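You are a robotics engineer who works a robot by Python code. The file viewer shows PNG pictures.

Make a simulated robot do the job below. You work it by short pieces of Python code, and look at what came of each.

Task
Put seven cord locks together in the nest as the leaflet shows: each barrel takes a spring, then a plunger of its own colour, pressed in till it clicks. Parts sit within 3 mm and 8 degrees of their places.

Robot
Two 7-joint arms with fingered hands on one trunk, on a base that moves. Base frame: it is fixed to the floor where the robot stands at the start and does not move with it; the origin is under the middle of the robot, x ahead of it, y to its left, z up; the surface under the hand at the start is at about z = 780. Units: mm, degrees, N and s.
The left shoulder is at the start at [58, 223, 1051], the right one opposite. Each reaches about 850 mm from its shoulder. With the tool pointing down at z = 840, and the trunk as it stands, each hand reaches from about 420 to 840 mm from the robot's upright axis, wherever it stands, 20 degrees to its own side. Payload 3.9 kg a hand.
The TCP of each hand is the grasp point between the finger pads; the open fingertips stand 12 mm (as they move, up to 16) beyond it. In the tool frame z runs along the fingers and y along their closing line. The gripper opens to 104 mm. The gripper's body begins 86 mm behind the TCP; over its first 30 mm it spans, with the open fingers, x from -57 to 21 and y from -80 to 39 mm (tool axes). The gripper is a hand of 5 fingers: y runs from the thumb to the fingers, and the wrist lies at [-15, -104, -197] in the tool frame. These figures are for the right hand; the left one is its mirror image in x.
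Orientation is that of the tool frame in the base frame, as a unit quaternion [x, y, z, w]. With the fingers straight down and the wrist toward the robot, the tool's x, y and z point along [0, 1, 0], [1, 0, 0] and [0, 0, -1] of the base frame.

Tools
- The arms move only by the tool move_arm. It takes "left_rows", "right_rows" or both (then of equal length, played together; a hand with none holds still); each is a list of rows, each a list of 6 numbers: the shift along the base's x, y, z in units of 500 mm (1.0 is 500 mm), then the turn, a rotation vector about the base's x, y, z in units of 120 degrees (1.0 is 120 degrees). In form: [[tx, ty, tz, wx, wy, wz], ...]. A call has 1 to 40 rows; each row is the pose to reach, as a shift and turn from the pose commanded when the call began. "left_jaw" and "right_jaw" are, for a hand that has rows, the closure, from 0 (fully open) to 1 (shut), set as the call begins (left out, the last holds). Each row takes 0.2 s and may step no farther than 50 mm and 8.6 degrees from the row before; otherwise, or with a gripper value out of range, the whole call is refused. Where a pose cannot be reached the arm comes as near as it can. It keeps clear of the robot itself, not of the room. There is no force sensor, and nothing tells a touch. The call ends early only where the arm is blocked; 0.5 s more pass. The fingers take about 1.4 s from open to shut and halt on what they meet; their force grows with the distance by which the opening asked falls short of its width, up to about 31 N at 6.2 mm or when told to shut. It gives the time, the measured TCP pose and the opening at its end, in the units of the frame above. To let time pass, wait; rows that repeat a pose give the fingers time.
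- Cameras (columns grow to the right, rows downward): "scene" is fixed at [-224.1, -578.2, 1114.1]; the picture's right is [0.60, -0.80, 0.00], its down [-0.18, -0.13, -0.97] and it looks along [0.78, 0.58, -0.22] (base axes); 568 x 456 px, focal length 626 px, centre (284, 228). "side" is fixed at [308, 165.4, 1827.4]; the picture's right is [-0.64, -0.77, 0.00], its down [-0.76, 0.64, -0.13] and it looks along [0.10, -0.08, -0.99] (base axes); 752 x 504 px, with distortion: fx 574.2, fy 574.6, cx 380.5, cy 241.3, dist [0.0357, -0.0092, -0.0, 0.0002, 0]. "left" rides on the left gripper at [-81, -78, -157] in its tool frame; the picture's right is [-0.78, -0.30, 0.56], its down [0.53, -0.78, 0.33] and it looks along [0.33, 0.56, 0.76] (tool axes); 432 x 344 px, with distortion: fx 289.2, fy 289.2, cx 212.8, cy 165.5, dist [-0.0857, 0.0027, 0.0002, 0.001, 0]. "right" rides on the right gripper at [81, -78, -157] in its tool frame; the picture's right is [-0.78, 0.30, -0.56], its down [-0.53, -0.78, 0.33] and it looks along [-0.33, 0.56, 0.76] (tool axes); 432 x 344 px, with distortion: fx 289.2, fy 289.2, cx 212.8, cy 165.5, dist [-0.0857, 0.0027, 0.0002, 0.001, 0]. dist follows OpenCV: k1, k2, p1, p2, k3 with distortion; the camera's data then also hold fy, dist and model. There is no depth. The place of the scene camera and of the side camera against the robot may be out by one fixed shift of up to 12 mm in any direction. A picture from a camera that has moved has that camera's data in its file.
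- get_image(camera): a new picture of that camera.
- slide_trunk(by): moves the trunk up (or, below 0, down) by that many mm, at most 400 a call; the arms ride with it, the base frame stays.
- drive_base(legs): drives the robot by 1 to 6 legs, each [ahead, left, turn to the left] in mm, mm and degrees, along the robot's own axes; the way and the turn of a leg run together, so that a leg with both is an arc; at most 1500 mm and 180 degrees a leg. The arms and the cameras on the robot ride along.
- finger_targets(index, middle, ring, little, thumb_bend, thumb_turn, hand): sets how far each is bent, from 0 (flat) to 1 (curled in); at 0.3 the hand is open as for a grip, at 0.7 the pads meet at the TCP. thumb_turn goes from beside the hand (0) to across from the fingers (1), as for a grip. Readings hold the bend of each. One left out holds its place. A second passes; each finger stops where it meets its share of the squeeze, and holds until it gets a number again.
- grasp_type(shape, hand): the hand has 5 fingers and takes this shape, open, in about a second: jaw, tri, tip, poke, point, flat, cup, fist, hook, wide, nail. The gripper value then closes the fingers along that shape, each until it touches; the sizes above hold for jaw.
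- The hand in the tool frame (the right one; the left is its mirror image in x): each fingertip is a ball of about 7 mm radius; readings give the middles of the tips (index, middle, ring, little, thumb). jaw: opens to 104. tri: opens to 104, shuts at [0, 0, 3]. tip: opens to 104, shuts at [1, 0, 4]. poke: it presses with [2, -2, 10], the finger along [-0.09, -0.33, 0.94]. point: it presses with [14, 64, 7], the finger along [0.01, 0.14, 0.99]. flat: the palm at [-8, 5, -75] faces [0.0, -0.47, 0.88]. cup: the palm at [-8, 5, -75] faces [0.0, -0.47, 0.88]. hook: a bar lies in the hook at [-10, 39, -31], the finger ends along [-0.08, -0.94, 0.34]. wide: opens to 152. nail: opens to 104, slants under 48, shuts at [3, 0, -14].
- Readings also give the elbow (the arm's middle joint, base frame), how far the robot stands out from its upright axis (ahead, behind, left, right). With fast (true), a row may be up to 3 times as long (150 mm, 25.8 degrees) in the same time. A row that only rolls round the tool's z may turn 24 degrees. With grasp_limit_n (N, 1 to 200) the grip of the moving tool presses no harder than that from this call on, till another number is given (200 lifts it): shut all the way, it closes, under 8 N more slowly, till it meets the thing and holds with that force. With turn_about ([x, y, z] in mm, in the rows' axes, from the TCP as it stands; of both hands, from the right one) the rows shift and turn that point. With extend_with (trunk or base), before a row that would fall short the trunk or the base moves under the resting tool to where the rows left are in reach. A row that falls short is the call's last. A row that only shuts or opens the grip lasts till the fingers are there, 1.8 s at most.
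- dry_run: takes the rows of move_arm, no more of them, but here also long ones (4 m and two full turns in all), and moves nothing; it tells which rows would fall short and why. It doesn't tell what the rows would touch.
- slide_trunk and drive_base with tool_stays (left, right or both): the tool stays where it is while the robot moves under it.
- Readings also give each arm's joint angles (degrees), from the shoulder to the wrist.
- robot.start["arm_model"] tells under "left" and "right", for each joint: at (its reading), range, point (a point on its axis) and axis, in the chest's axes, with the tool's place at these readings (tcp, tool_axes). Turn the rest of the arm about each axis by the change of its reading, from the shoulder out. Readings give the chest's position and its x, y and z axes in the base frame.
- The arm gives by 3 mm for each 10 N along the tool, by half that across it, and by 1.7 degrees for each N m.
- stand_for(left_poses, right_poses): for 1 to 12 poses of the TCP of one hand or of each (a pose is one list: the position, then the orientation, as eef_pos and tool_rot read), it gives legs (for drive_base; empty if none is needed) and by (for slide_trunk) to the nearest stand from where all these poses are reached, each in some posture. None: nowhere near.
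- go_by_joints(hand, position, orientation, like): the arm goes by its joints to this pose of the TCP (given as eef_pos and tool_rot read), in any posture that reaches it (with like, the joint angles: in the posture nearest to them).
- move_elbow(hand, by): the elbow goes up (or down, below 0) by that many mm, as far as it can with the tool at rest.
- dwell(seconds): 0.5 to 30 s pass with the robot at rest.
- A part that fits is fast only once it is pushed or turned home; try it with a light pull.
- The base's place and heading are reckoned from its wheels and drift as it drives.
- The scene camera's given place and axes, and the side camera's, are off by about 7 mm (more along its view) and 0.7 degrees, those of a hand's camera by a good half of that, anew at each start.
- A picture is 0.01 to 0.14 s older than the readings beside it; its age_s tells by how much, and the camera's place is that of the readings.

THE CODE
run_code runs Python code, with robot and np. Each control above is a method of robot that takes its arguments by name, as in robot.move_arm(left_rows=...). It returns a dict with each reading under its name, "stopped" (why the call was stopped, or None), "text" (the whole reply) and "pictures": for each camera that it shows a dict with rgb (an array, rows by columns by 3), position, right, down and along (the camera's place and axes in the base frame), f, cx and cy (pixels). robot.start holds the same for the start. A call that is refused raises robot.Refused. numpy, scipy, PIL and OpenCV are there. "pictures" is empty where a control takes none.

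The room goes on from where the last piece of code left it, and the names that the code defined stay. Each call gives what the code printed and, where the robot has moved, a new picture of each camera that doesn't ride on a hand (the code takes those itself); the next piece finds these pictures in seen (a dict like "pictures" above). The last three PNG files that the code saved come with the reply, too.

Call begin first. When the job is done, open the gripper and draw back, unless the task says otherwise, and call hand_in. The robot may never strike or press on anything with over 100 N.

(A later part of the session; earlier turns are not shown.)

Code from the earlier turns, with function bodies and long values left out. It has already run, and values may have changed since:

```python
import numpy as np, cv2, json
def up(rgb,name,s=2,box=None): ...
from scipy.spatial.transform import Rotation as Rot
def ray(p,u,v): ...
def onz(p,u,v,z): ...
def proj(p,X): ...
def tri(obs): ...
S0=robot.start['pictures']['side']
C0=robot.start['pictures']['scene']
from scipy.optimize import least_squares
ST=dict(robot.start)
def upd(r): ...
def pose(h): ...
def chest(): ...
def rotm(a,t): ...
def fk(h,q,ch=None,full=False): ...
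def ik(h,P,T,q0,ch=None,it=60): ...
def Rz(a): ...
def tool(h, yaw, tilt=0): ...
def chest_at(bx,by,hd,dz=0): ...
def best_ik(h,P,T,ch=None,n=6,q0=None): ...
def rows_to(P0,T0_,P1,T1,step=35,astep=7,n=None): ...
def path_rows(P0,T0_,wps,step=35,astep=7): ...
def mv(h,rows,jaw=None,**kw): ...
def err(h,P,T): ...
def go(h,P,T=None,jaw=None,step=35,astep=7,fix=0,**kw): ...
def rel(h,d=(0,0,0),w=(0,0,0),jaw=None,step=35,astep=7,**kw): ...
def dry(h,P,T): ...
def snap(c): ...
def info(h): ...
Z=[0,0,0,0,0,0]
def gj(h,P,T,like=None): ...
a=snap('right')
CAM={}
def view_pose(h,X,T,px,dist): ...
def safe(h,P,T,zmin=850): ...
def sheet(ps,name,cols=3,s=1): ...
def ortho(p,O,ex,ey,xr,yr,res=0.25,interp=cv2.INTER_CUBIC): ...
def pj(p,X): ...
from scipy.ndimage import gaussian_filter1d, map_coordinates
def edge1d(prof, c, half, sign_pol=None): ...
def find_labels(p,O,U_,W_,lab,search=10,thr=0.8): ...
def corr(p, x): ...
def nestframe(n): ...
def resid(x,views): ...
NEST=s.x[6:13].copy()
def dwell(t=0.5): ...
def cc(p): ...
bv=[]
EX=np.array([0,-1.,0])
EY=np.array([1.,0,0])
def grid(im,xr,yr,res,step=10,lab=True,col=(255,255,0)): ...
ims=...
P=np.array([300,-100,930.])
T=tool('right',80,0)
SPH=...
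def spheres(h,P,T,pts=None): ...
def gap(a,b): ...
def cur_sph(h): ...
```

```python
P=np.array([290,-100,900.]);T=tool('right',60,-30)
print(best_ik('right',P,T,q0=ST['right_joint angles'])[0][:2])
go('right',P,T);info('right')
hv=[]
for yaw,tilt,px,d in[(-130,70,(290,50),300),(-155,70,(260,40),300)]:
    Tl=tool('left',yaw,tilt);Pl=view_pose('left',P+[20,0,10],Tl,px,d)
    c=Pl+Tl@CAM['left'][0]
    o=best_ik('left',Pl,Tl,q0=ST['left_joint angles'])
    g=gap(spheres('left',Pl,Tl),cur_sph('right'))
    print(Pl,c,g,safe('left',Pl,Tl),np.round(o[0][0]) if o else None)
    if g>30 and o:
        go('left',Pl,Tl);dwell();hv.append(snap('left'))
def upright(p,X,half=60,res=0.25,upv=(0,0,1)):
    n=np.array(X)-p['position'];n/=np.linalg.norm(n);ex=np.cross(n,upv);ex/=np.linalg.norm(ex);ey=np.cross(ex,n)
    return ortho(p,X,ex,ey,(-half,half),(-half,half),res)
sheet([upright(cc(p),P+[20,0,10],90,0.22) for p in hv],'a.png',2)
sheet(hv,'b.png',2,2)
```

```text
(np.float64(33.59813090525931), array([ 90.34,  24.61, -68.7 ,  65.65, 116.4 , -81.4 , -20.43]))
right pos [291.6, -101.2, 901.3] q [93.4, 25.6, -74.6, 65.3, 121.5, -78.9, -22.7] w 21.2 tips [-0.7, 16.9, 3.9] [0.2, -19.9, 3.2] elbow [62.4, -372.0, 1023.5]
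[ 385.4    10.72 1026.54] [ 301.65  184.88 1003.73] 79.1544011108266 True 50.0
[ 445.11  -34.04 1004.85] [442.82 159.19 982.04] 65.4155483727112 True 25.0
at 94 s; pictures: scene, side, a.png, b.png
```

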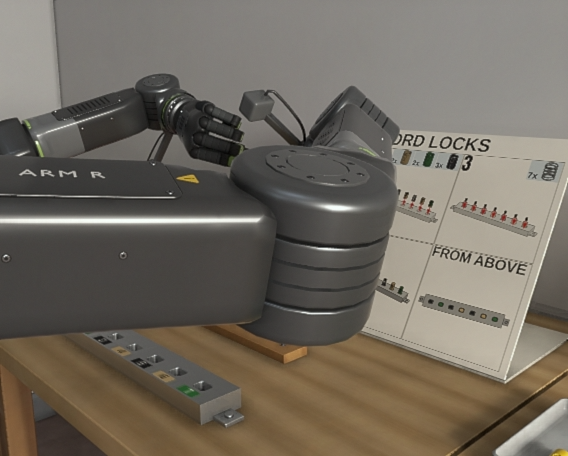

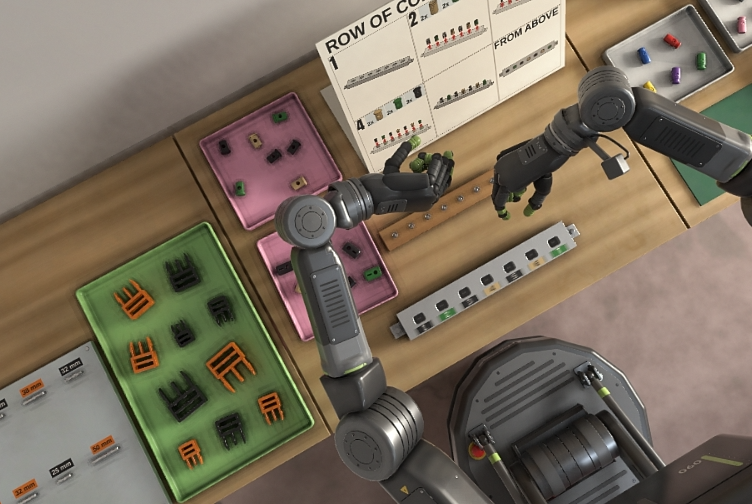

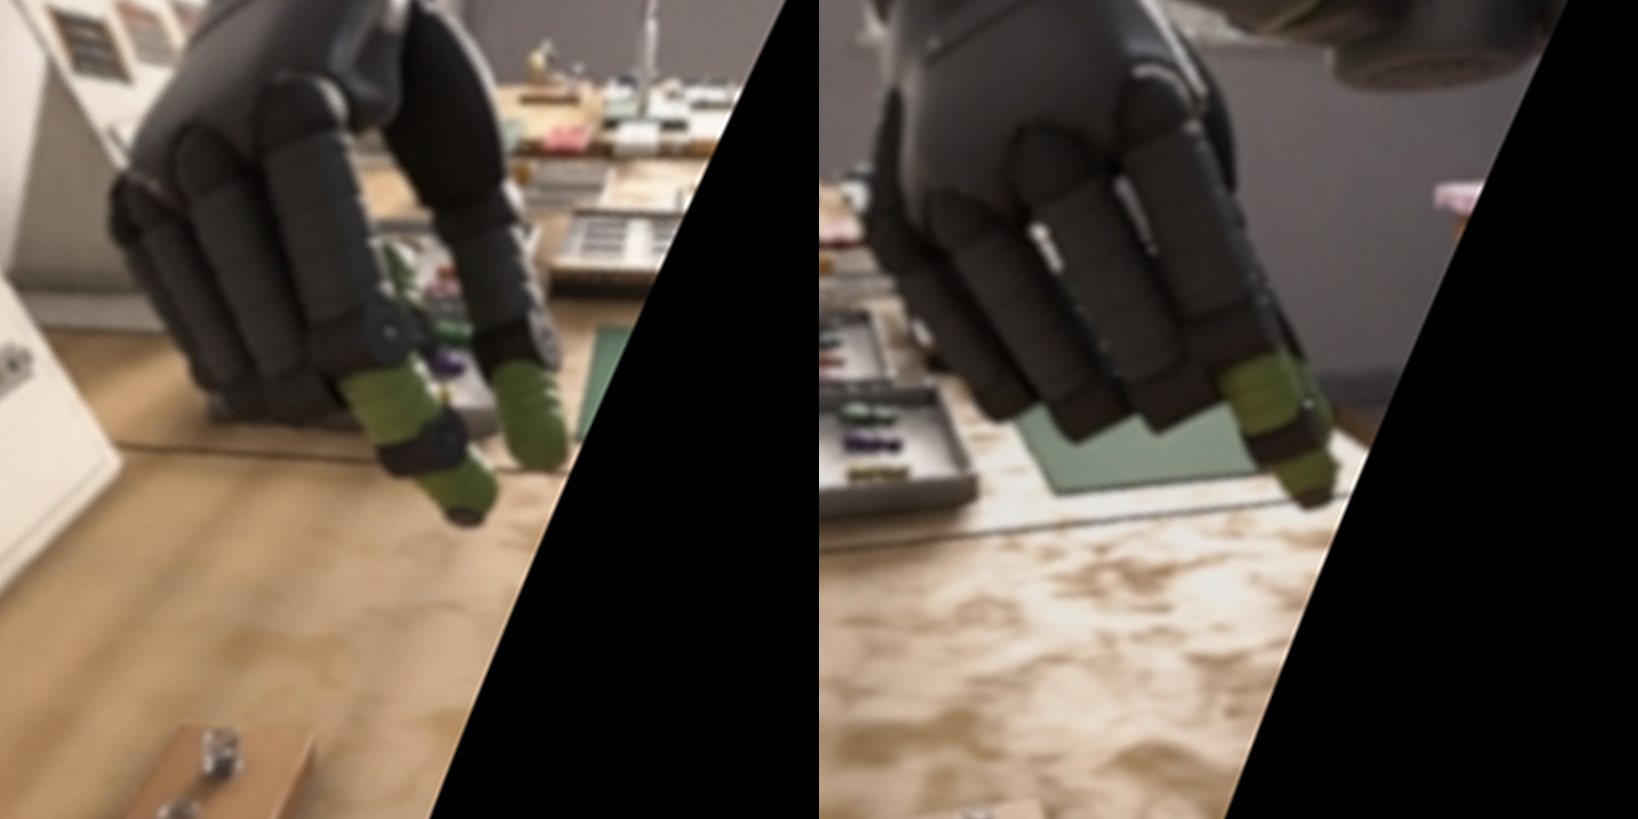

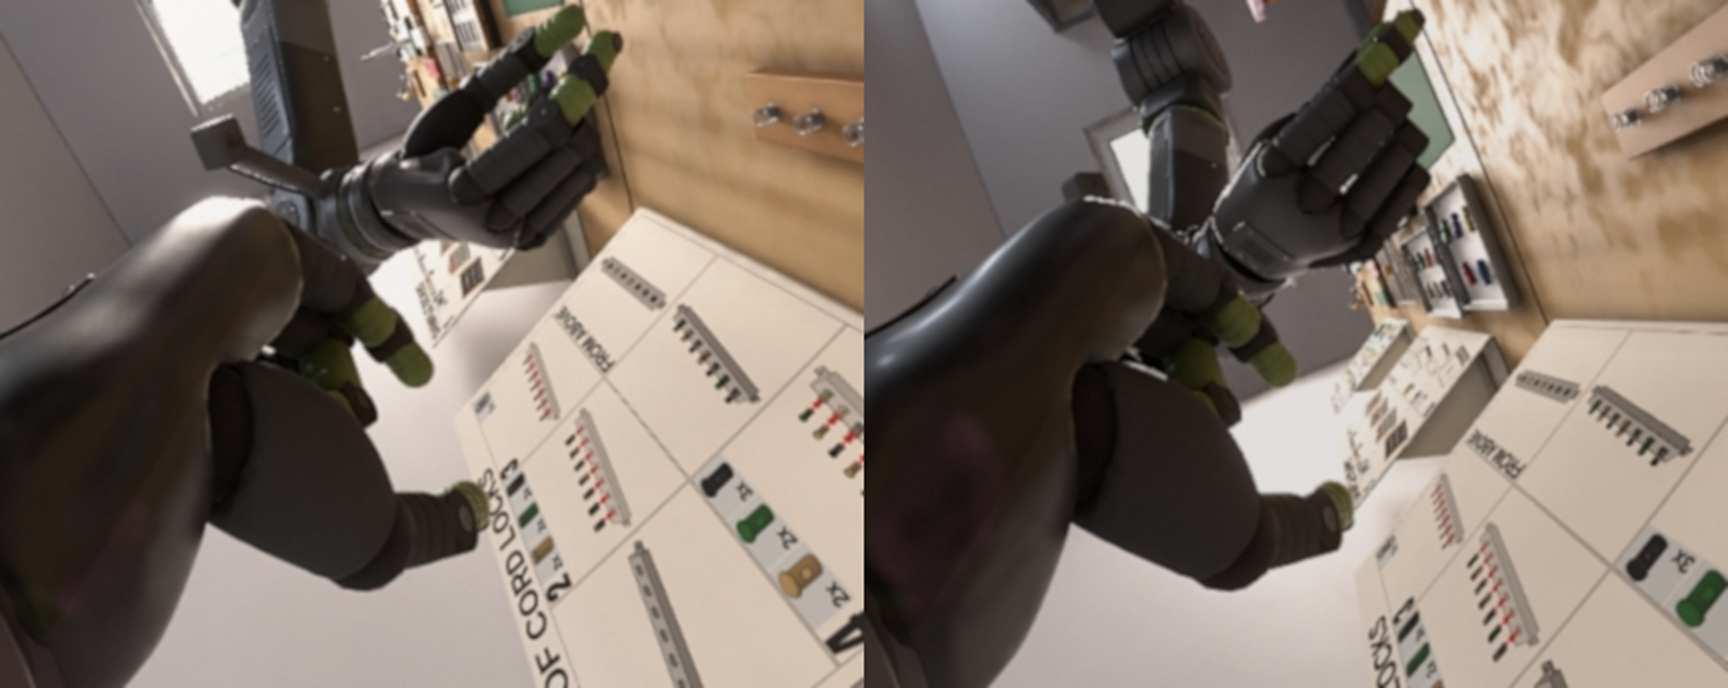

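```python
print('leaflet top left',tri([(S0,317,43),(C0,312,127)]))
go('left',[380,120,1010],tool('left',-120,60))
go('left',[330,280,950],tool('left',-60,10))
def pocket(i,N=None):
    N=NEST if N is None else N
    O,U_,W_=nestframe(N); return O+U_*N[4]*(i-4)+W_*18.0
print([pocket(i) for i in(1,4,7)])
YI=90+NEST[3]
TI=tool('right',YI,55)
for i in(1,4,7):
    o=best_ik('right',pocket(i)+[0,0,20],TI,q0=ST['right_joint angles']);print(i,o[0][:2],o[0][2][3])
P=pocket(4)+[0,0,70]
go('right',P+[0,0,30],tool('right',YI,10));go('right',P,TI);info('right');print(err('right',P,TI))
p0=pose('right')[0]
for d in [(0,0,0),(.5,0,0),(.5,0,0),(.5,0,0),(.5,0,0),(-.5,0,0),(-.5,0,0),(-.5,0,0),(-.5,0,0),(0,.5,0),(0,.5,0),(0,.5,0),(0,-.5,0),(0,-.5,0),(0,-.5,0),(0,0,-1),(0,0,-1),(0,0,-1),(0,0,-5),(0,0,-5),(0,0,5),(0,0,8)]:
    rel('right',d);print(d,pose('right')[0]-p0,err('right',P,TI)[1],ST['clock'])
```

```text
leaflet top left (array([ 651.95,   -1.1 , 1050.19]), [array([-1.9, 10.1]), array([ 7.7, -3.5])])
[array([258.93, 126.78, 801.98]), array([233.55,  -9.35, 801.98]), array([ 208.17, -145.48,  801.98])]
1 (np.float64(25.950773214202414), array([ 85.42,   2.95, -96.99, 106.72,  12.96, -64.86,  12.81])) [  97.98 -250.04  969.33]
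4 (np.float64(17.454531718111397), array([ 79.16,  29.03, -91.81, 126.55,  11.21, -60.63,   4.27])) [  33.64 -385.55  948.01]
7 (np.float64(8.328647226795738), array([ 71.07,  58.13, -83.12, 135.67,  17.69, -42.31,  -8.52])) [ -95.63 -491.35  963.46]
right pos [234.9, -11.2, 871.9] q [91.3, 29.3, -92.9, 129.6, 21.0, -62.1, 8.0] w 21.2 tips [-0.7, 16.9, 3.9] [0.2, -19.9, 3.2] elbow [49.7, -390.4, 1007.0]
(array([-1.35,  1.85,  0.08]), array([ 0.06, -0.23, -0.04]))
(0, 0, 0) [0.2 0.  0.1] [ 0.05 -0.38 -0.04] 103.5
(0.5, 0, 0) [0.2 0.  0.2] [ 0.05 -0.38 -0.04] 103.8
(0.5, 0, 0) [0.2 0.  0.3] [ 0.05 -0.38 -0.04] 104.1
(0.5, 0, 0) [ 0.6 -0.9  0.8] [ 0.05 -0.38 -0.04] 104.5
(0.5, 0, 0) [ 0.7 -0.9  0.9] [ 0.05 -0.38 -0.04] 104.8
(-0.5, 0, 0) [ 0.8 -1.   0.9] [ 0.05 -0.33  0.22] 105.2
(-0.5, 0, 0) [ 1.  -0.8  0.7] [ 0.14 -0.49  0.02] 105.6
(-0.5, 0, 0) [-0.1 -0.6  0.9] [ 0.14 -0.49  0.02] 106.1
(-0.5, 0, 0) [-0.1 -0.6  0.9] [ 0.14 -0.49  0.02] 106.4
(0, 0.5, 0) [-0.2 -0.6  0.9] [ 0.14 -0.49  0.02] 106.7
(0, 0.5, 0) [-0.3  1.1  0.8] [ 0.14 -0.49  0.02] 107.1
(0, 0.5, 0) [-0.3  1.1  0.8] [ 0.14 -0.49  0.02] 107.4
(0, -0.5, 0) [-0.3  1.1  0.7] [ 0.14 -0.49  0.02] 107.7
(0, -0.5, 0) [-0.3  1.2  0.8] [ 0.14 -0.49  0.02] 108.0
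(0, -0.5, 0) [-0.7  0.8  2. ] [ 0.01 -0.22  0.06] 108.6
(0, 0, -1) [ 1.6  0.6 -0.7] [ 0.1  -0.39  0.11] 109.2
(0, 0, -1) [ 1.6  0.5 -0.8] [ 0.1  -0.39  0.11] 109.5
(0, 0, -1) [ 0.4  0.  -2.7] [ 0.06 -0.23 -0.04] 110.0
(0, 0, -5) [ 0.1  1.1 -6.2] [ 0.06 -0.23 -0.04] 110.6
(0, 0, -5) [ -2.2   1.3 -11.7] [ 0.15 -0.39  0.01] 111.1
(0, 0, 5) [-1.5  0.9 -8. ] [ 0.15 -0.39  0.01] 111.8
(0, 0, 8) [-0.6 -0.3  0.9] [ 0.15 -0.39  0.01] 112.4
at 112 s; pictures: scene, side
```

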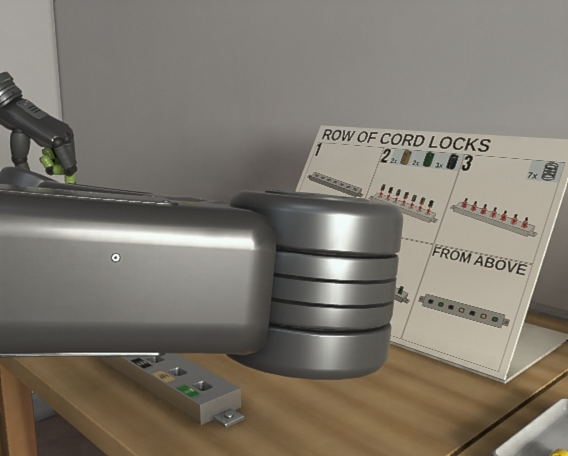

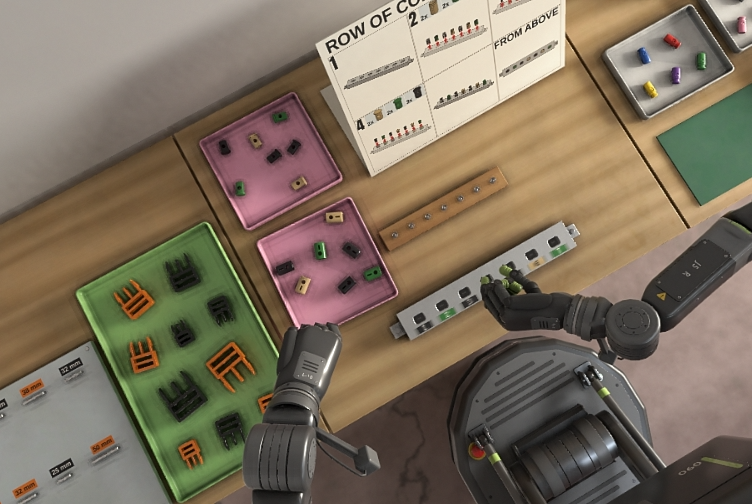

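```python
def rring(w,t,r,n=5):
    pts=[]
    for k,(sx,sy) in enumerate([(1,1),(-1,1),(-1,-1),(1,-1)]):
        for a in np.linspace(0,np.pi/2,n)+k*np.pi/2:
            pts.append([sx*(w/2-r)+r*np.cos(a),sy*(t/2-r)+r*np.sin(a)])
    return np.array(pts)
def solid(rings):
    return np.vstack([np.c_[rring(w,t,r),np.full(20,z)] for z,w,t,r in rings])
def barrel(L=29,w=18.5,t=14,r=5,c=1.2):
    # part frame: x width, y thickness, z from closed end (0) to mouth (L)
    return [solid([(0,w-2*c,t-2*c,max(r-c,1)),(c*.3,w-c*.6,t-c*.6,r-c*.3),(c,w,t,r),(L,w+.3,t+.3,r)])]
def outline(p,hulls,ds=2.0):
    # returns list of (hull no, i, j, t), 2d points, outward normals
    uvs=[pj(p,H) for H in hulls]; polys=[]; idxs=[]
    for uv in uvs:
        idx=cv2.convexHull(uv.astype(np.float32),returnPoints=False)[:,0]; idxs.append(idx); polys.append(uv[idx].astype(np.float32))
    S=[];Q=[];N=[]
    for k,(uv,idx) in enumerate(zip(uvs,idxs)):
        c=uv[idx].mean(0); acc=0
        for i,j in zip(idx,np.roll(idx,-1)):
            d=uv[j]-uv[i];l=np.linalg.norm(d)
            if l<1e-6:continue
            n=np.array([d[1],-d[0]])/l
            if n@(uv[i]-c)<0:n=-n
            while acc<l:
                t=acc/l;q=uv[i]+d*t;acc+=ds
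                if any(cv2.pointPolygonTest(polys[m],(float(q[0]),float(q[1])),True)>-1.0 for m in range(len(polys)) if m!=k):continue
                S.append((k,i,j,t));Q.append(q);N.append(n)
            acc-=l
    return S,np.array(Q),np.array(N)
def feat(p):
    if 'F' not in p:
        p['F']=cv2.cvtColor(p['rgb'].astype(np.float32)/255,cv2.COLOR_RGB2Lab)*np.array([1,1.3,1.3],np.float32)
    return p['F']
def find_edges(p,Q,N,rad):
    F=feat(p); s=np.arange(-rad-2,rad+2.01,0.25); Tn=np.c_[-N[:,1],N[:,0]]
    prof=0
    for o in(-0.7,0,0.7):
        pts=(Q[:,None]+s[None,:,None]*N[:,None]+o*Tn[:,None]).astype(np.float32)
        prof=prof+cv2.remap(F,pts[...,0],pts[...,1],cv2.INTER_CUBIC,borderMode=cv2.BORDER_REPLICATE)/3
    g=np.linalg.norm(gaussian_filter1d(prof,2.0,axis=1,order=1),axis=2)*4
    gw=g*np.exp(-0.5*(s/(rad*0.9))**2)*(np.abs(s)<=rad)
    k=gw.argmax(1);off=np.zeros(len(Q));st=np.zeros(len(Q))
    for i,kk in enumerate(k):
        while 0<kk<len(s)-1 and max(g[i,kk-1],g[i,kk+1])>g[i,kk]: kk+=1 if g[i,kk+1]>g[i,kk-1] else -1
        kk=min(max(kk,1),len(s)-2);a,b,c=g[i,kk-1:kk+2];den=a-2*b+c
        off[i]=s[kk]+(0.125*(a-c)/den if den<-1e-9 else 0);st[i]=b
    H,W_=F.shape[:2]; ok=(Q[:,0]>1)&(Q[:,0]<W_-2)&(Q[:,1]>1)&(Q[:,1]<H-2)&(np.abs(off)<=rad+0.5)
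    return off,st*ok
def occluded(p,X,occ,own=False):
    # occ: spheres (x,y,z,r); True where the sight line to X passes through one (in front or near)
    if occ is None or len(occ)==0:return np.zeros(len(X),bool)
    d=X-p['position'];l=np.linalg.norm(d,axis=1);d=d/l[:,None];c=occ[:,:3]-p['position']
    t=d@c.T;dist=np.sqrt(np.maximum((c*c).sum(1)[None]-t*t,0))
    return ((dist<occ[None,:,3])&(t<l[:,None]+40)).any(1)
def fit(ps,model,x0,sig,rads=(5,3,2,1.5),occ=None,keep=None,gmin=2.5):
    # model(x,k)-> list of hulls (world) for picture k
    x=np.array(x0,float);sig=np.array(sig,float)
    for rad in rads:
        data=[]
        for k,p in enumerate(ps):
            Hs=model(x,k);S,Q,N=outline(p,Hs)
            if len(S)==0: continue
            off,st=find_edges(p,Q,N,rad)
            base=np.cumsum([0]+[len(H) for H in Hs]);I=np.array([base[s[0]]+s[1] for s in S]);J=np.array([base[s[0]]+s[2] for s in S]);t=np.array([s[3] for s in S])[:,None]
            A=np.vstack(Hs);X=A[I]*(1-t)+A[J]*t
            m=(st>gmin)&~occluded(p,X,occ[k] if isinstance(occ,list) else occ)
            if keep is not None:m&=keep(X,k)
            w=np.clip(st/8,0.3,1)
            data.append((k,I[m],J[m],t[m],(Q+N*off[:,None])[m],N[m],w[m]))
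        def f(x):
            out=[]
            for k,I,J,t,E,N,w in data:
                if len(I)==0:continue
                A=np.vstack(model(x,k));out.append(((pj(ps[k],A[I]*(1-t)+A[J]*t)-E)*N).sum(1)*w)
            return np.concatenate(out+[0.5*(x-x0)/sig])
        s=least_squares(f,x,loss='cauchy',f_scale=max(0.4,rad/5),x_scale=1.0,diff_step=None);x=s.x
    r=s.fun[:-len(x)]
    for k,I,J,t,E,N,w in data: ps[k]['E']=E
    return x,dict(n=len(r),med=float(np.median(np.abs(r))) if len(r) else 9,inl=float((np.abs(r)<0.7).mean()) if len(r) else 0,sd=0.5*np.sqrt(np.diag(np.linalg.pinv(s.jac.T@s.jac))))
def overlay(p,X,hulls=(),lines=(),half=25,size=440,edges=False,upv=(0,0,1),gain=1.0):
    X=np.array(X,float);n=X-p['position'];D=np.linalg.norm(n);n/=D;ex=np.cross(n,upv);ex/=np.linalg.norm(ex);ey=np.cross(ex,n);res=2*half/size
    im=ortho(p,X,ex,ey,(-half,half-res/2),(-half+res/2,half),res)
    if gain!=1: im=(255*(im/255.)**(1/gain)).astype(np.uint8)
    im=np.ascontiguousarray(im)
    def tp(Y):
        Y=np.atleast_2d(Y)-p['position'];Y=Y*(D/(Y@n))[:,None];return np.c_[(Y@ex+half)/res,(half-Y@ey)/res]
    for H in hulls:
        cv2.polylines(im,[np.round(cv2.convexHull(tp(H).astype(np.float32))*8).astype(np.int32)],True,(255,60,60),1,cv2.LINE_AA,3)
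    for Ln in lines:
        cv2.polylines(im,[np.round(tp(Ln)*8).astype(np.int32)],True,(0,255,255),1,cv2.LINE_AA,3)
    if edges and 'E' in p:
        for e in p['E']:
            q=tp(p['position']+ray(p,*e)*D)[0];cv2.circle(im,(int(round(q[0])),int(round(q[1]))),1,(255,255,0),-1)
    return im
def lying(hd,pitch=0):
    # part frame for a part lying flat with its z (top end) heading hd; y up
    z=Rz(hd)@[1,0,0];y=np.array([0,0,1.]);R=np.c_[np.cross(y,z),y,z];return R@rotm([1,0,0],-pitch)
def place(hulls,P,R,ref=(0,0,0)): return [(H-ref)@R.T+P for H in hulls]
B0={1:(474,252,-106,'black'),2:(430,247,-62,'tan'),3:(463,183,150,'green'),4:(493,123,54,'tan'),5:(425,139,14,'black'),6:(384,185,-87,'black'),7:(370,136,-106,'green')}
ps=[cc(p) for p in bv];ims=[]
for b in(3,5,6,2):
    x0=np.r_[B0[b][:2],789,B0[b][2],29,18.5,14,5,np.zeros(12)]
    def model(x,k): return place(barrel(*x[4:8]),x[:3]+x[8+3*k:11+3*k],lying(x[3]),(0,0,x[4]/2))
    x,q=fit(ps,model,x0,[5,5,3,10,2,2,2,1]+[0.7]*12);print(b,x[:8],x[8:].round(1),q['n'],q['med'],q['sd'][:8])
    ims+=[overlay(p,x[:3],model(x,k),edges=True,upv=(1,0,1)) for k,p in enumerate(ps)]
sheet(ims,'a.png',4)
```

```text
3 [463.78 183.45 789.69 149.73  28.79  18.95  12.84   6.53] [ 0.2 -0.2  0.  -0.5 -0.2  0.1  0.   0.1  2.1  0.1  0.6 -0.2] 249 0.14622526801637178 [0.94 0.49 1.07 0.3  0.25 0.22 0.32 0.34]
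5 [427.16 138.96 787.32  14.    28.56  17.61  20.24   6.11] [ 1.6 -0.2 -1.2 -0.2  0.1  0.   0.5 -0.1  2.4 -0.3  1.6  0. ] 267 0.15171964280062394 [1.14 0.54 1.31 0.38 0.29 0.25 0.53 0.44]
6 [384.6  185.35 790.47 -85.68  28.86  17.75  13.04   5.67] [-0.2 -0.1  0.2 -1.  -0.5 -0.1  0.6  0.3  0.2  0.2  0.1 -1. ] 345 0.1335429904497616 [0.76 0.51 1.3  0.21 0.24 0.23 0.47 0.48]
2 [432.92 245.42 791.66 -60.94  29.63  18.47  13.19   6.31] [ -2.   -0.3   0.1  -0.1  -0.    0.4   5.7  16.1 -19.    0.3   1.3  -0.4] 238 0.18769624798632054 [1.94 0.85 2.49 0.47 0.47 0.83 0.77 1.16]
at 112 s; pictures: a.png
```

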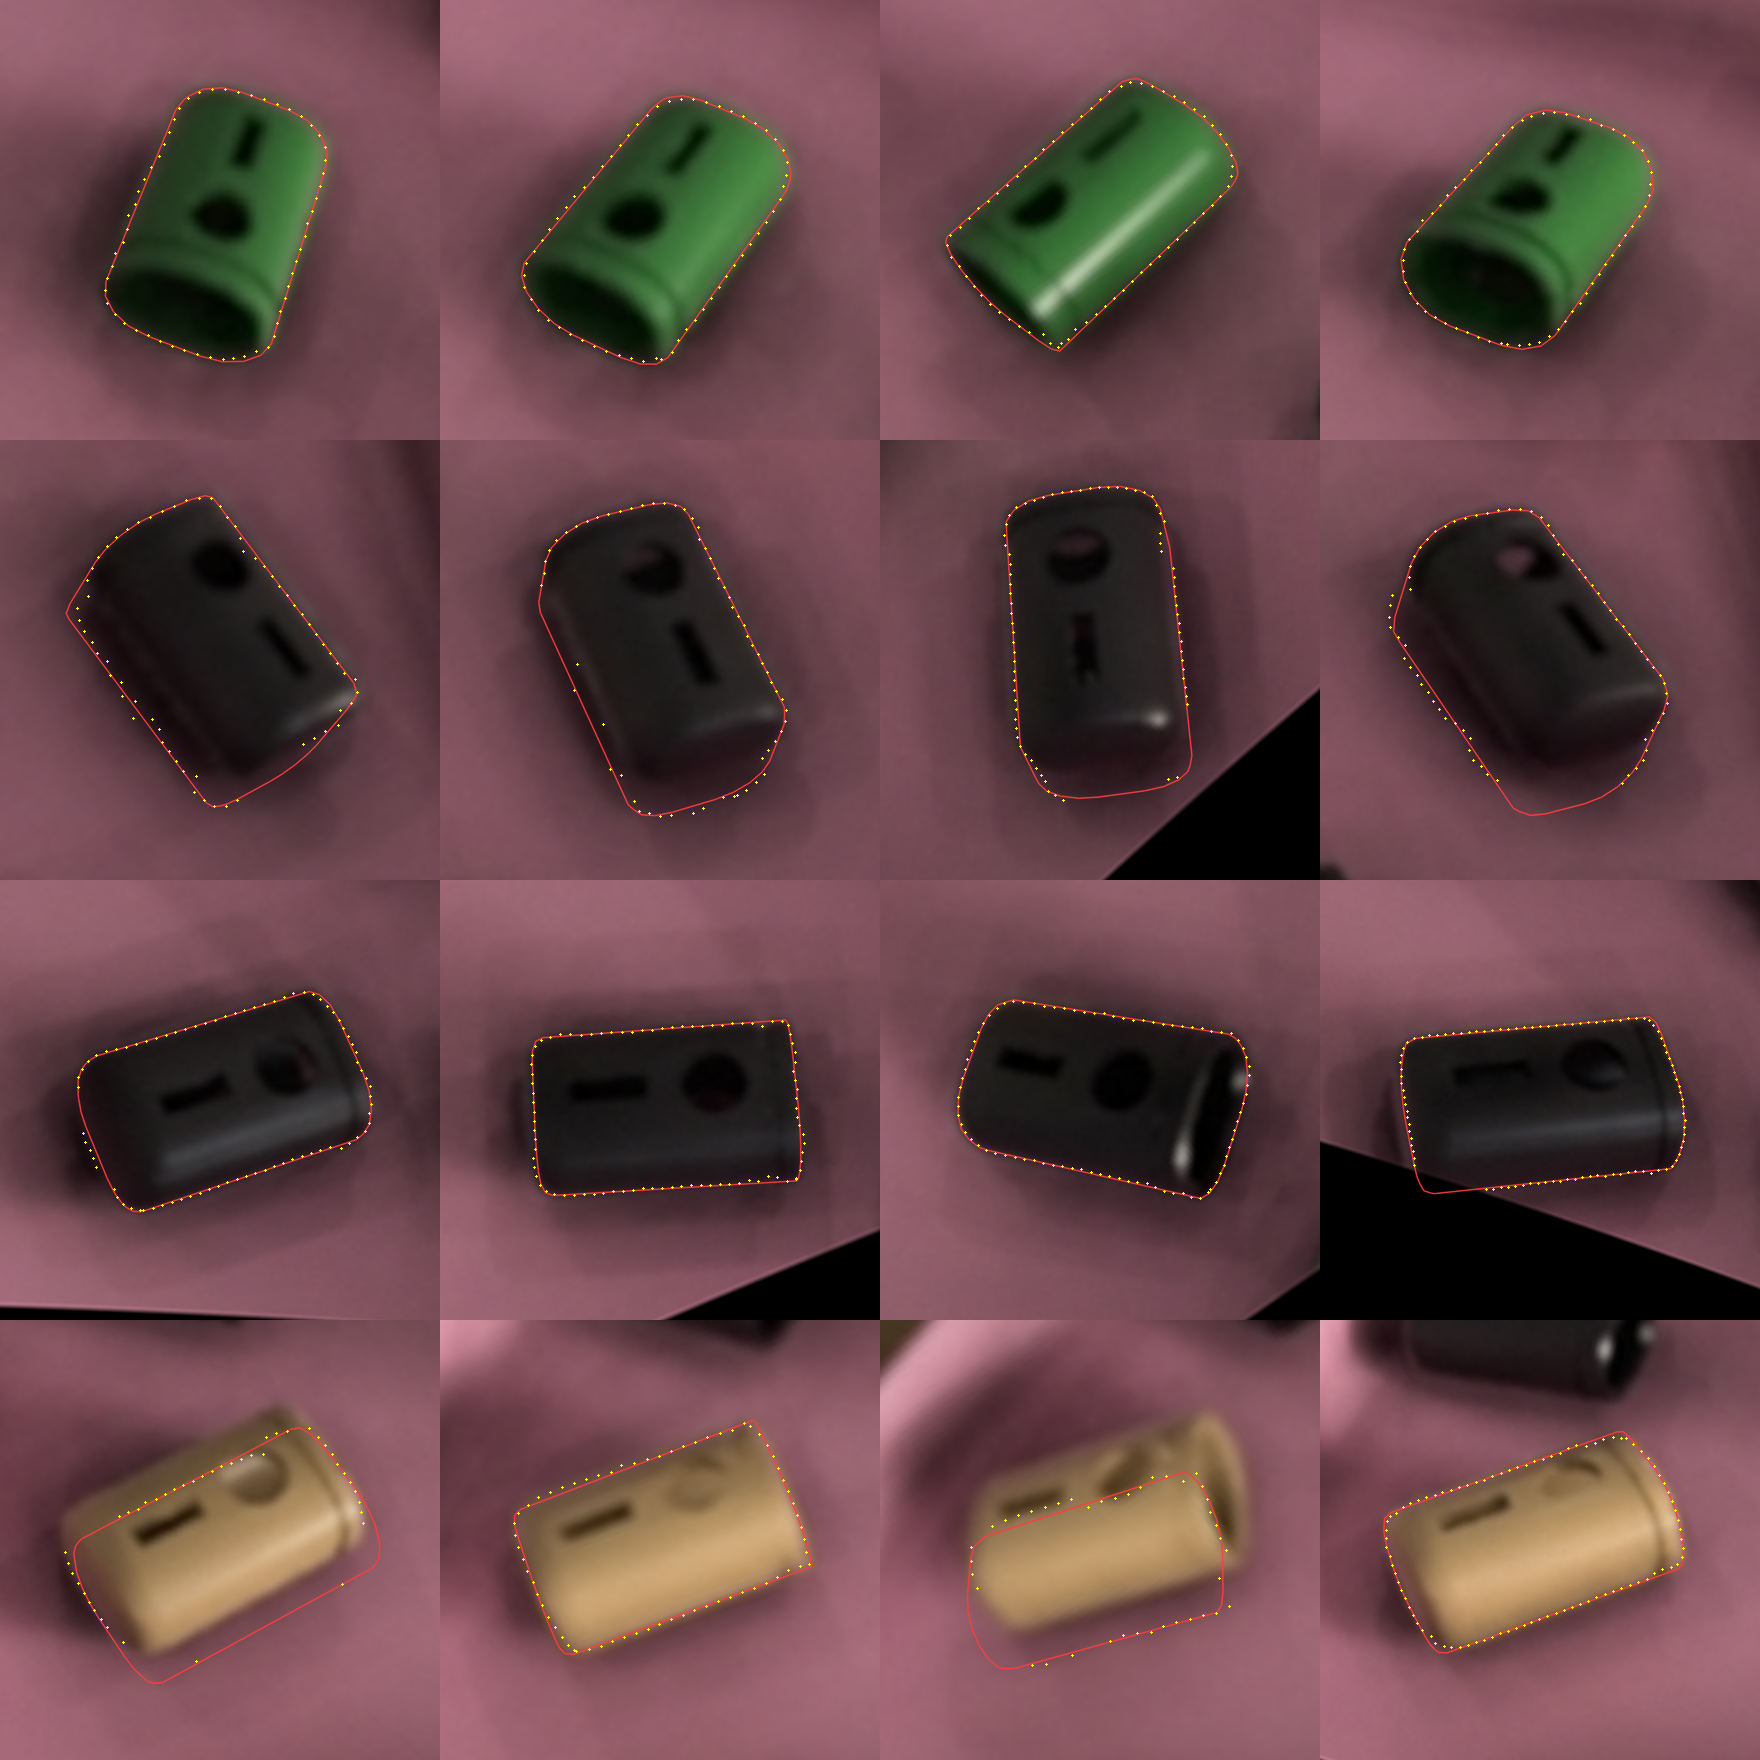

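```python
import inspect
CMD={h:list(pose(h)) for h in('left','right')}
def mv(h,rows,jaw=None,blend=0.0,**kw):
    k={h+'_rows':[[float(x) for x in r] for r in rows]}
    if jaw is not None:k[h+'_jaw']=float(jaw)
    r=upd(robot.move_arm(**k,**kw))
    if r['stopped']: CMD[h]=list(pose(h)); print(r['text'][:400]); raise RuntimeError('stopped: '+str(r['stopped']))
    l=np.array(rows[-1],float)
    P=CMD[h][0]+l[:3]*500;T=Rot.from_rotvec(l[3:]*120,degrees=True).as_matrix()@CMD[h][1]
    p,R=pose(h)
    if np.linalg.norm(p-P)>9: print('!! far from command',h,p-P)
    if blend:
        P=P+blend*(p-P);T=Rot.from_rotvec(blend*Rot.from_matrix(R@T.T).as_rotvec()).as_matrix()@T
    CMD[h]=[P,T]; return r
def go(h,P,T=None,jaw=None,step=35,astep=7,blend=0.25,**kw):
    if T is None:T=CMD[h][1]
    return mv(h,rows_to(*CMD[h],P,T,step,astep),jaw,blend,**kw)
def gopath(h,wps,jaw=None,step=35,astep=7,blend=0.25):
    wps=list(wps)
    while wps:
        n=len(wps)
        while len(path_rows(*CMD[h],wps[:n],step,astep))>40 and n>1:n-=1
        r=mv(h,path_rows(*CMD[h],wps[:n],step,astep),jaw,blend);wps=wps[n:]
    return r
def fine(h,P,T=None,tol=0.7,n=6,gain=0.7,wz=1.0):
    for i in range(n):
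        e,w=err(h,P,CMD[h][1] if T is None else T)
        if np.linalg.norm(e*[1,1,wz])<tol and np.linalg.norm(w)<0.7:break
        rel(h,e*gain,w*gain if np.linalg.norm(w)>0.5 else (0,0,0))
    return err(h,P,CMD[h][1] if T is None else T)[0]
def gj(h,P,T,like=None):
    k={} if like is None else dict(like=[float(x) for x in like])
    r=upd(robot.go_by_joints(hand=h,position=[float(x) for x in P],orientation=[float(x) for x in Rot.from_matrix(T).as_quat()],**k))
    CMD[h]=list(pose(h));return r
def jaw(h,w,lim=None):
    kw={} if lim is None else dict(grasp_limit_n=lim)
    return mv(h,[Z],jaw=1-w/104.,**kw)
def fit(ps,model,x0,sig,rads=(5,3,2,1.5),occ=None,keep=None,gmin=2.5,xs=None):
    x0=np.array(x0,float);x=x0.copy() if xs is None else np.array(xs,float);sig=np.array(sig,float)
    for rad in rads:
        data=[]
        for k,p in enumerate(ps):
            Hs=model(x,k);S,Q,N=outline(p,Hs)
            if len(S)==0: continue
            off,st=find_edges(p,Q,N,rad)
            base=np.cumsum([0]+[len(H) for H in Hs]);I=np.array([base[s[0]]+s[1] for s in S]);J=np.array([base[s[0]]+s[2] for s in S]);t=np.array([s[3] for s in S])[:,None]
            A=np.vstack(Hs);X=A[I]*(1-t)+A[J]*t
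            m=(st>gmin)&~occluded(p,X,occ[k] if isinstance(occ,list) else occ)
            if keep is not None:m&=keep(X,k)
            w=np.clip(st/8,0.3,1)
            data.append((k,I[m],J[m],t[m],(Q+N*off[:,None])[m],N[m],w[m]))
        c=max(0.4,rad/5)
        def f(x):
            out=[]
            for k,I,J,t,E,N,w in data:
                if len(I)==0:continue
                A=np.vstack(model(x,k));r=((pj(ps[k],A[I]*(1-t)+A[J]*t)-E)*N).sum(1)
                out.append(w*np.sign(r)*c*np.sqrt(np.log1p((r/c)**2)))
            return np.concatenate(out+[0.5*(x-x0)/sig])
        s=least_squares(f,x,x_scale=1.0,max_nfev=25);x=s.x
    r=s.fun[:-len(x)]
    for k,I,J,t,E,N,w in data: ps[k]['E']=E
    return x,dict(n=len(r),med=round(float(np.median(np.abs(r))),2) if len(r) else 9,sd=0.5*np.sqrt(np.diag(np.linalg.pinv(s.jac.T@s.jac))))
BAR=barrel(28.8,18.3,13.2,5.8,1.2);BL=28.8
def tipsph(h,st=None,grow=1.5):
    st=ST if st is None else st
    P=np.array(st[h+'_eef_pos']);T=Rot.from_quat(st[h+'_tool_rot']).as_matrix();s=1 if h=='right' else -1
    a=np.array(st[h+'_fingertips'][0]);b=np.array(st[h+'_fingertips'][4])
    S=[np.r_[a+d,r+grow] for d,r in[((0,0,0),7),((0,3,-5),7.5),((s,7,-10),8),((2*s,12,-17),8.5),((3*s,17,-27),9)]]+[np.r_[b+d,r+grow] for d,r in[((0,0,0),7),((0,-2,-6),7.5),((0,-5,-12),8.5),((0,-8,-19),9.5),((0,-12,-30),11),((0,-16,-45),16)]]
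    S=np.array(S);S[:,:3]=S[:,:3]@T.T+P;return S
def fit_lying(ps,P,hd,hulls,L,zs=0.7,pitch=0,occ=None,rads=(6,4,2.5,1.5),ps_=3):
    n=len(ps)
    def model(x,k): return place(hulls,x[:3]+(x[5+3*k:8+3*k] if n>1 else 0),lying(x[3],x[4]),(0,0,L/2))
    x,q=fit(ps,model,np.r_[P,hd,pitch,np.zeros(3*n if n>1 else 0)],[ps_,ps_,zs,6,0.5]+[0.5]*(3*n if n>1 else 0),rads,occ)
    return x[:3],x[3],q,[overlay(p,x[:3],model(x,k),edges=True,half=35,upv=(0.3,0,1),gain=1.3) for k,p in enumerate(ps)]
BP={}
for b,(X,Y,hd,c) in B0.items():
    P,hd,q,im=fit_lying([cc(p) for p in bv[:2]],[X+1,Y,790],hd,BAR,BL);BP[b]=(P,hd);print(b,c,P,round(hd,1),q['n'],q['med'])
go('right',[230,-170,900],tool('right',60,30))
P,hd=BP[3];T=tool('left',hd+90-360,0)
print(best_ik('left',P+[0,0,5],T,q0=ST['left_joint angles'])[0][:2],best_ik('left',[260,255,792],tool('left',10,0),q0=ST['left_joint angles'])[0][:2])
gopath('left',[(P+[0,0,100],T),(P+[0,0,45],T)],jaw=1-36/104);dwell();info('left')
a=cc(snap('left'));P2,hd2,q,im=fit_lying([a],P,hd,BAR,BL,occ=tipsph('left'));print(P2,hd2,q)
sheet(im,'a.png',1);up(a['rgb'],'b.png')
```

```text
1 black [480.1  252.38 788.84] -107.0 117 0.24
2 tan [433.59 245.98 791.57] -60.9 144 0.22
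3 green [463.5  183.27 789.89] 149.5 119 0.2
4 tan [493.79 124.74 790.79] 57.0 109 0.21
5 black [428.18 139.04 789.48] 14.1 116 0.16
6 black [384.44 184.66 789.28] -86.1 164 0.21
7 green [370.98 135.22 789.42] -106.7 79 0.16
Traceback (most recent call last):
  File "code22", line 82, in <module>
    print(best_ik('left',P+[0,0,5],T,q0=ST['left_joint angles'])[0][:2],best_ik('left',[260,255,792],tool('left',10,0),q0=ST['left_joint angles'])[0][:2])
          ~~~~~~~~~~~~~~~~~~~~~~~~~~~~~~~~~~~~~~~~~~~~~~~~~~~~~~^^^
IndexError: list index out of range
at 114 s; pictures: scene, side
```

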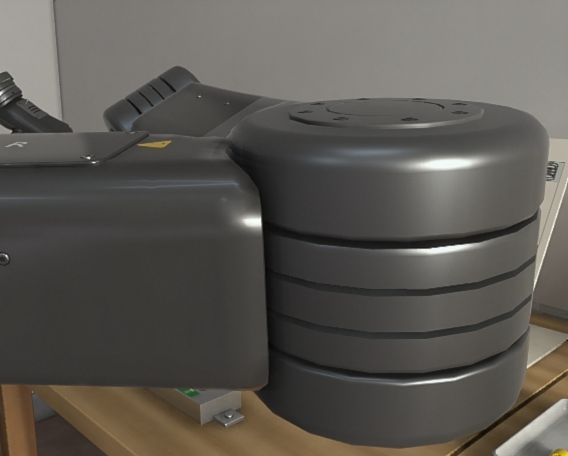

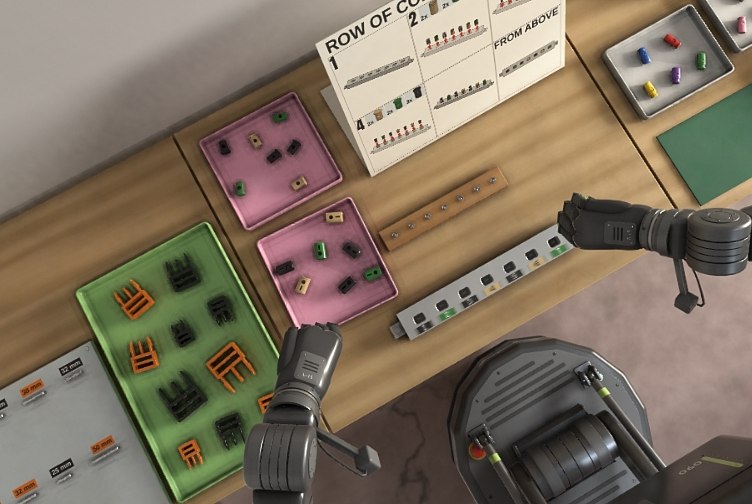

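```python
QL=[80,45,-60,100,75,-75,0];QR=[90,25,-80,100,75,-70,10]
def marg(h,P,T,ch=None):
    q,e,m,pts=ik(h,np.array(P,float),T,QL if h=='left' else QR,ch,50)
    return int(m) if e<2 else None
def wrap(a): return (a+180)%360-180
for b,(P,hd) in BP.items():
    for sd in(90,-90):
        y=wrap(hd+sd)
        if -150<y<70: print(b,sd,round(y),[marg('left',P+[0,0,5],tool('left',y,t)) for t in(-15,0,15,25,35)])
for S in([265,255,792],[290,260,792]):
    print(S)
    for y in(-130,-110,-90,-10,10,30,50): print(' left',y,[marg('left',S,tool('left',y,t)) for t in(-15,0,15,25,35)])
    print(' right',[(y,marg('right',S,tool('right',y,-35))) for y in(-30,-10,10,30,50,70)])
```

```text
1 90 -17 [56, 54, 49, 45, 40]
2 90 29 [39, 28, 20, 16, 13]
3 90 -121 [None, None, 6, 29, 37]
3 -90 59 [17, 14, 12, None, None]
4 -90 -33 [48, 54, 52, 49, 46]
5 -90 -76 [29, 42, 54, 56, 48]
6 90 4 [40, 35, 25, 20, 15]
7 90 -17 [44, 41, 33, 27, 20]
[265, 255, 792]
 left -130 [13, 20, 29, 37, 41]
 left -110 [20, 29, 42, 37, 32]
 left -90 [29, 42, 33, 27, 21]
 left -10 [21, 16, 14, 13, 13]
 left 10 [14, 14, 17, 11, 9]
 left 30 [11, 16, 11, 11, 10]
 left 50 [13, 10, 11, 11, 9]
 right [(-30, None), (-10, 7), (10, 12), (30, 12), (50, 4), (70, None)]
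[290, 260, 792]
 left -130 [11, 18, 26, 33, 41]
 left -110 [18, 27, 41, 43, 38]
 left -90 [27, 39, 39, 32, 27]
 left -10 [26, 21, 19, 18, 16]
 left 10 [20, 20, 19, 13, 9]
 left 30 [16, 19, 12, 11, 10]
 left 50 [16, 11, 11, 11, 9]
 right [(-30, None), (-10, 6), (10, 10), (30, 8), (50, None), (70, None)]
at 114 s; pictures: none, as the robot has not moved
```

```python
LA=np.array([515,15,783.]);LB=np.array([440,-395,783.]);LC=np.array([645,-9,1050.])
def rectdist(X,A,e1,e2):
    a=np.clip((X-A)@e1/(e1@e1),0,1);b=np.clip((X-A)@e2/(e2@e2),0,1);return np.linalg.norm(X-A-a[:,None]*e1-b[:,None]*e2,axis=1)
def check(h,wps,start=None,q0=None,other=None):
    o='left' if h=='right' else 'right';So=cur_sph(o) if other is None else other
    P0,T0_=CMD[h] if start is None else start;q=np.array(ST[h+'_joint angles'] if q0 is None else q0)
    res=dict(hand=999,leaf=999,low=999,marg=999,ikerr=0,cam=999)
    for r in path_rows(P0,T0_,wps,40,12):
        P=P0+np.array(r[:3])*500;T=Rot.from_rotvec(np.array(r[3:])*120,degrees=True).as_matrix()@T0_
        q,e,m,pts=ik(h,P,T,q,None,14);S=spheres(h,P,T,pts)
        res['hand']=min(res['hand'],gap(S,So));res['marg']=min(res['marg'],m);res['ikerr']=max(res['ikerr'],e)
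        res['leaf']=min(res['leaf'],(rectdist(S[:,:3],LA,LB-LA,LC-LA)-S[:,3]).min())
        B=S[10:];over=(B[:,0]+B[:,3])*0.983-B[:,1]*0.183>135
        if over.any():res['low']=min(res['low'],(B[over,2]-B[over,3]).min()-780)
        res['cam']=min(res['cam'],np.linalg.norm(pts[3]-[-224,-578,1114]))
    return {k:int(round(v)) for k,v in res.items()}
def travel(h,wps,jaw=None,ming=15,**kw):
    c=check(h,wps)
    if c['hand']<ming or c['leaf']<20 or c['low']<28 or c['ikerr']>6: raise RuntimeError('path check '+str(c))
    gopath(h,wps,jaw,**kw);return c
PARKR=(np.array([290,-290,940.]),tool('right',50,15));PARKL=(np.array([340,300,940.]),tool('left',-60,15))
print(travel('right',[PARKR]));info('right')
P,hd=BP[3];T=tool('left',hd+90-360,30)
print(travel('left',[(P+[0,0,100],T),(P+[0,0,40],T)],jaw=1-36/104));dwell();info('left')
a=cc(snap('left'));P2,hd2,q,im=fit_lying([a],P,hd,BAR,BL,occ=tipsph('left'));print(P2,hd2,q)
sheet(im,'a.png',1);up(a['rgb'],'b.png')
```

```text
{'hand': 380, 'leaf': 198, 'low': 208, 'marg': 24, 'ikerr': 0, 'cam': 186}
right pos [288.7, -289.0, 941.8] q [104.9, 56.5, -82.6, 98.5, 93.5, -61.6, -21.8] w 21.2 tips [-0.7, 16.9, 3.9] [0.2, -19.9, 3.2] elbow [-68.7, -494.1, 1075.2]
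{'hand': 408, 'leaf': 160, 'low': 118, 'marg': 30, 'ikerr': 0, 'cam': 999}
left pos [465.6, 180.9, 828.1] q [83.5, 38.5, -61.2, 49.6, 112.0, -79.7, -116.0] w 36.4 tips [0.2, 24.6, 3.8] [-0.1, -25.6, 3.0] elbow [147.8, 384.6, 985.4]
[465.47 181.91 789.45] 149.56841533594286 {'n': 63, 'med': 0.19, 'sd': array([0.31, 0.5 , 0.49, 0.59, 0.45])}
at 119 s; pictures: scene, side, a.png, b.png
```

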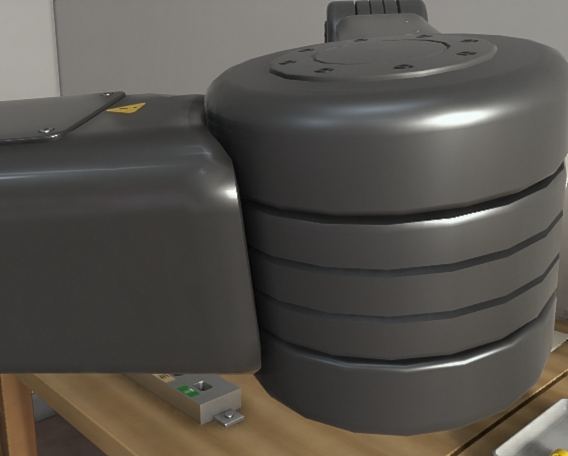

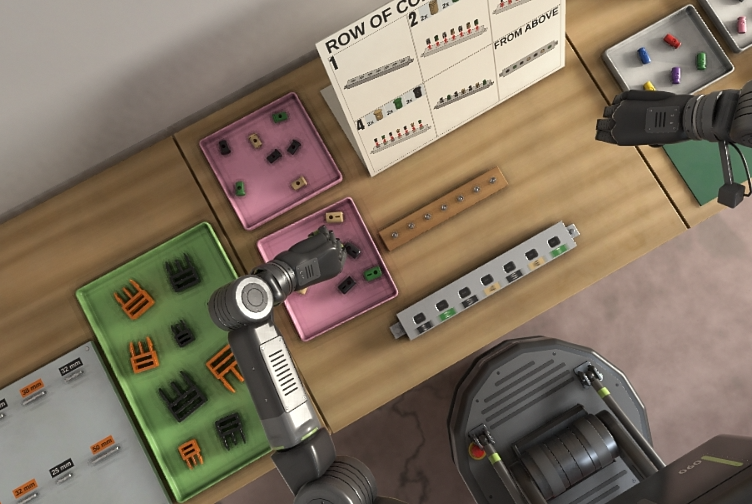

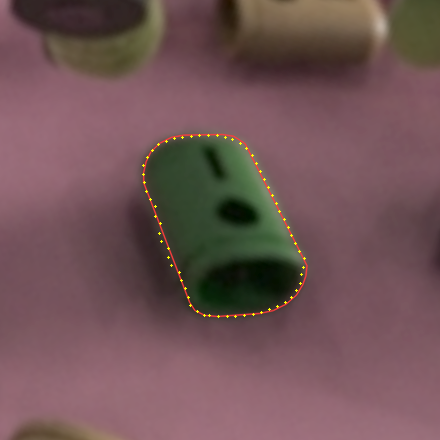

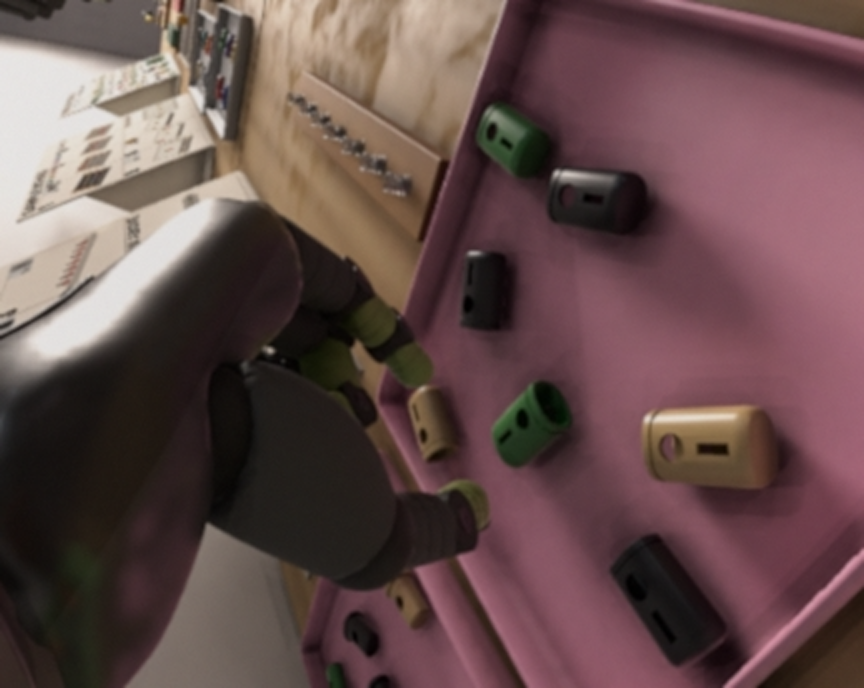

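```python
TIP=np.array([0,-0.5,3.5])
def tips(h):
    P,T=pose(h);return np.array([ST[h+'_fingertips'][0],ST[h+'_fingertips'][4]])@T.T+P
def tipov(p,h):
    c=np.linspace(0,2*np.pi,30);out=[]
    for X in tips(h):
        n=X-p['position'];n/=np.linalg.norm(n);e1=np.cross(n,[0.1,0.2,1]);e1/=np.linalg.norm(e1);e2=np.cross(n,e1)
        out.append(X+7*(np.outer(np.cos(c),e1)+np.outer(np.sin(c),e2)))
    return out
G=P2+[0,0,1.5]-T@TIP
go('left',G+[0,0,10],T,step=12);print(fine('left',G+[0,0,10],T,1.0))
rel('left',[0,0,-10],step=3);print(err('left',G,T));print(fine('left',G,T,1.0));info('left');print(tips('left'))
a=cc(snap('left'));P3,hd3,q,im=fit_lying([a],P2,hd2,BAR,BL,occ=tipsph('left'),rads=(3,2,1.5));print(P3,hd3,q)
sheet(im+[overlay(a,P3,lines=tipov(a,'left'),half=40,gain=1.3)],'a.png',2,1.5)
```

```text
[ 0.11 -0.73  0.48]
(array([-0.09,  0.27, -2.22]), array([ 0.03,  0.02, -0.14]))
[-0.29  0.57 -1.82]
left pos [464.0, 181.8, 795.8] q [80.1, 37.7, -60.2, 48.0, 111.3, -78.1, -118.9] w 38.5 tips [0.0, 24.7, 3.8] [1.5, -26.5, 2.9] elbow [147.0, 382.3, 972.1]
[[453.2  159.51 792.48]
 [479.72 203.31 794.07]]
[466.27 181.57 788.96] 149.39357983294897 {'n': 65, 'med': 0.21, 'sd': array([0.39, 0.65, 0.46, 0.74, 0.44])}
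at 127 s; pictures: scene, side, a.png
```

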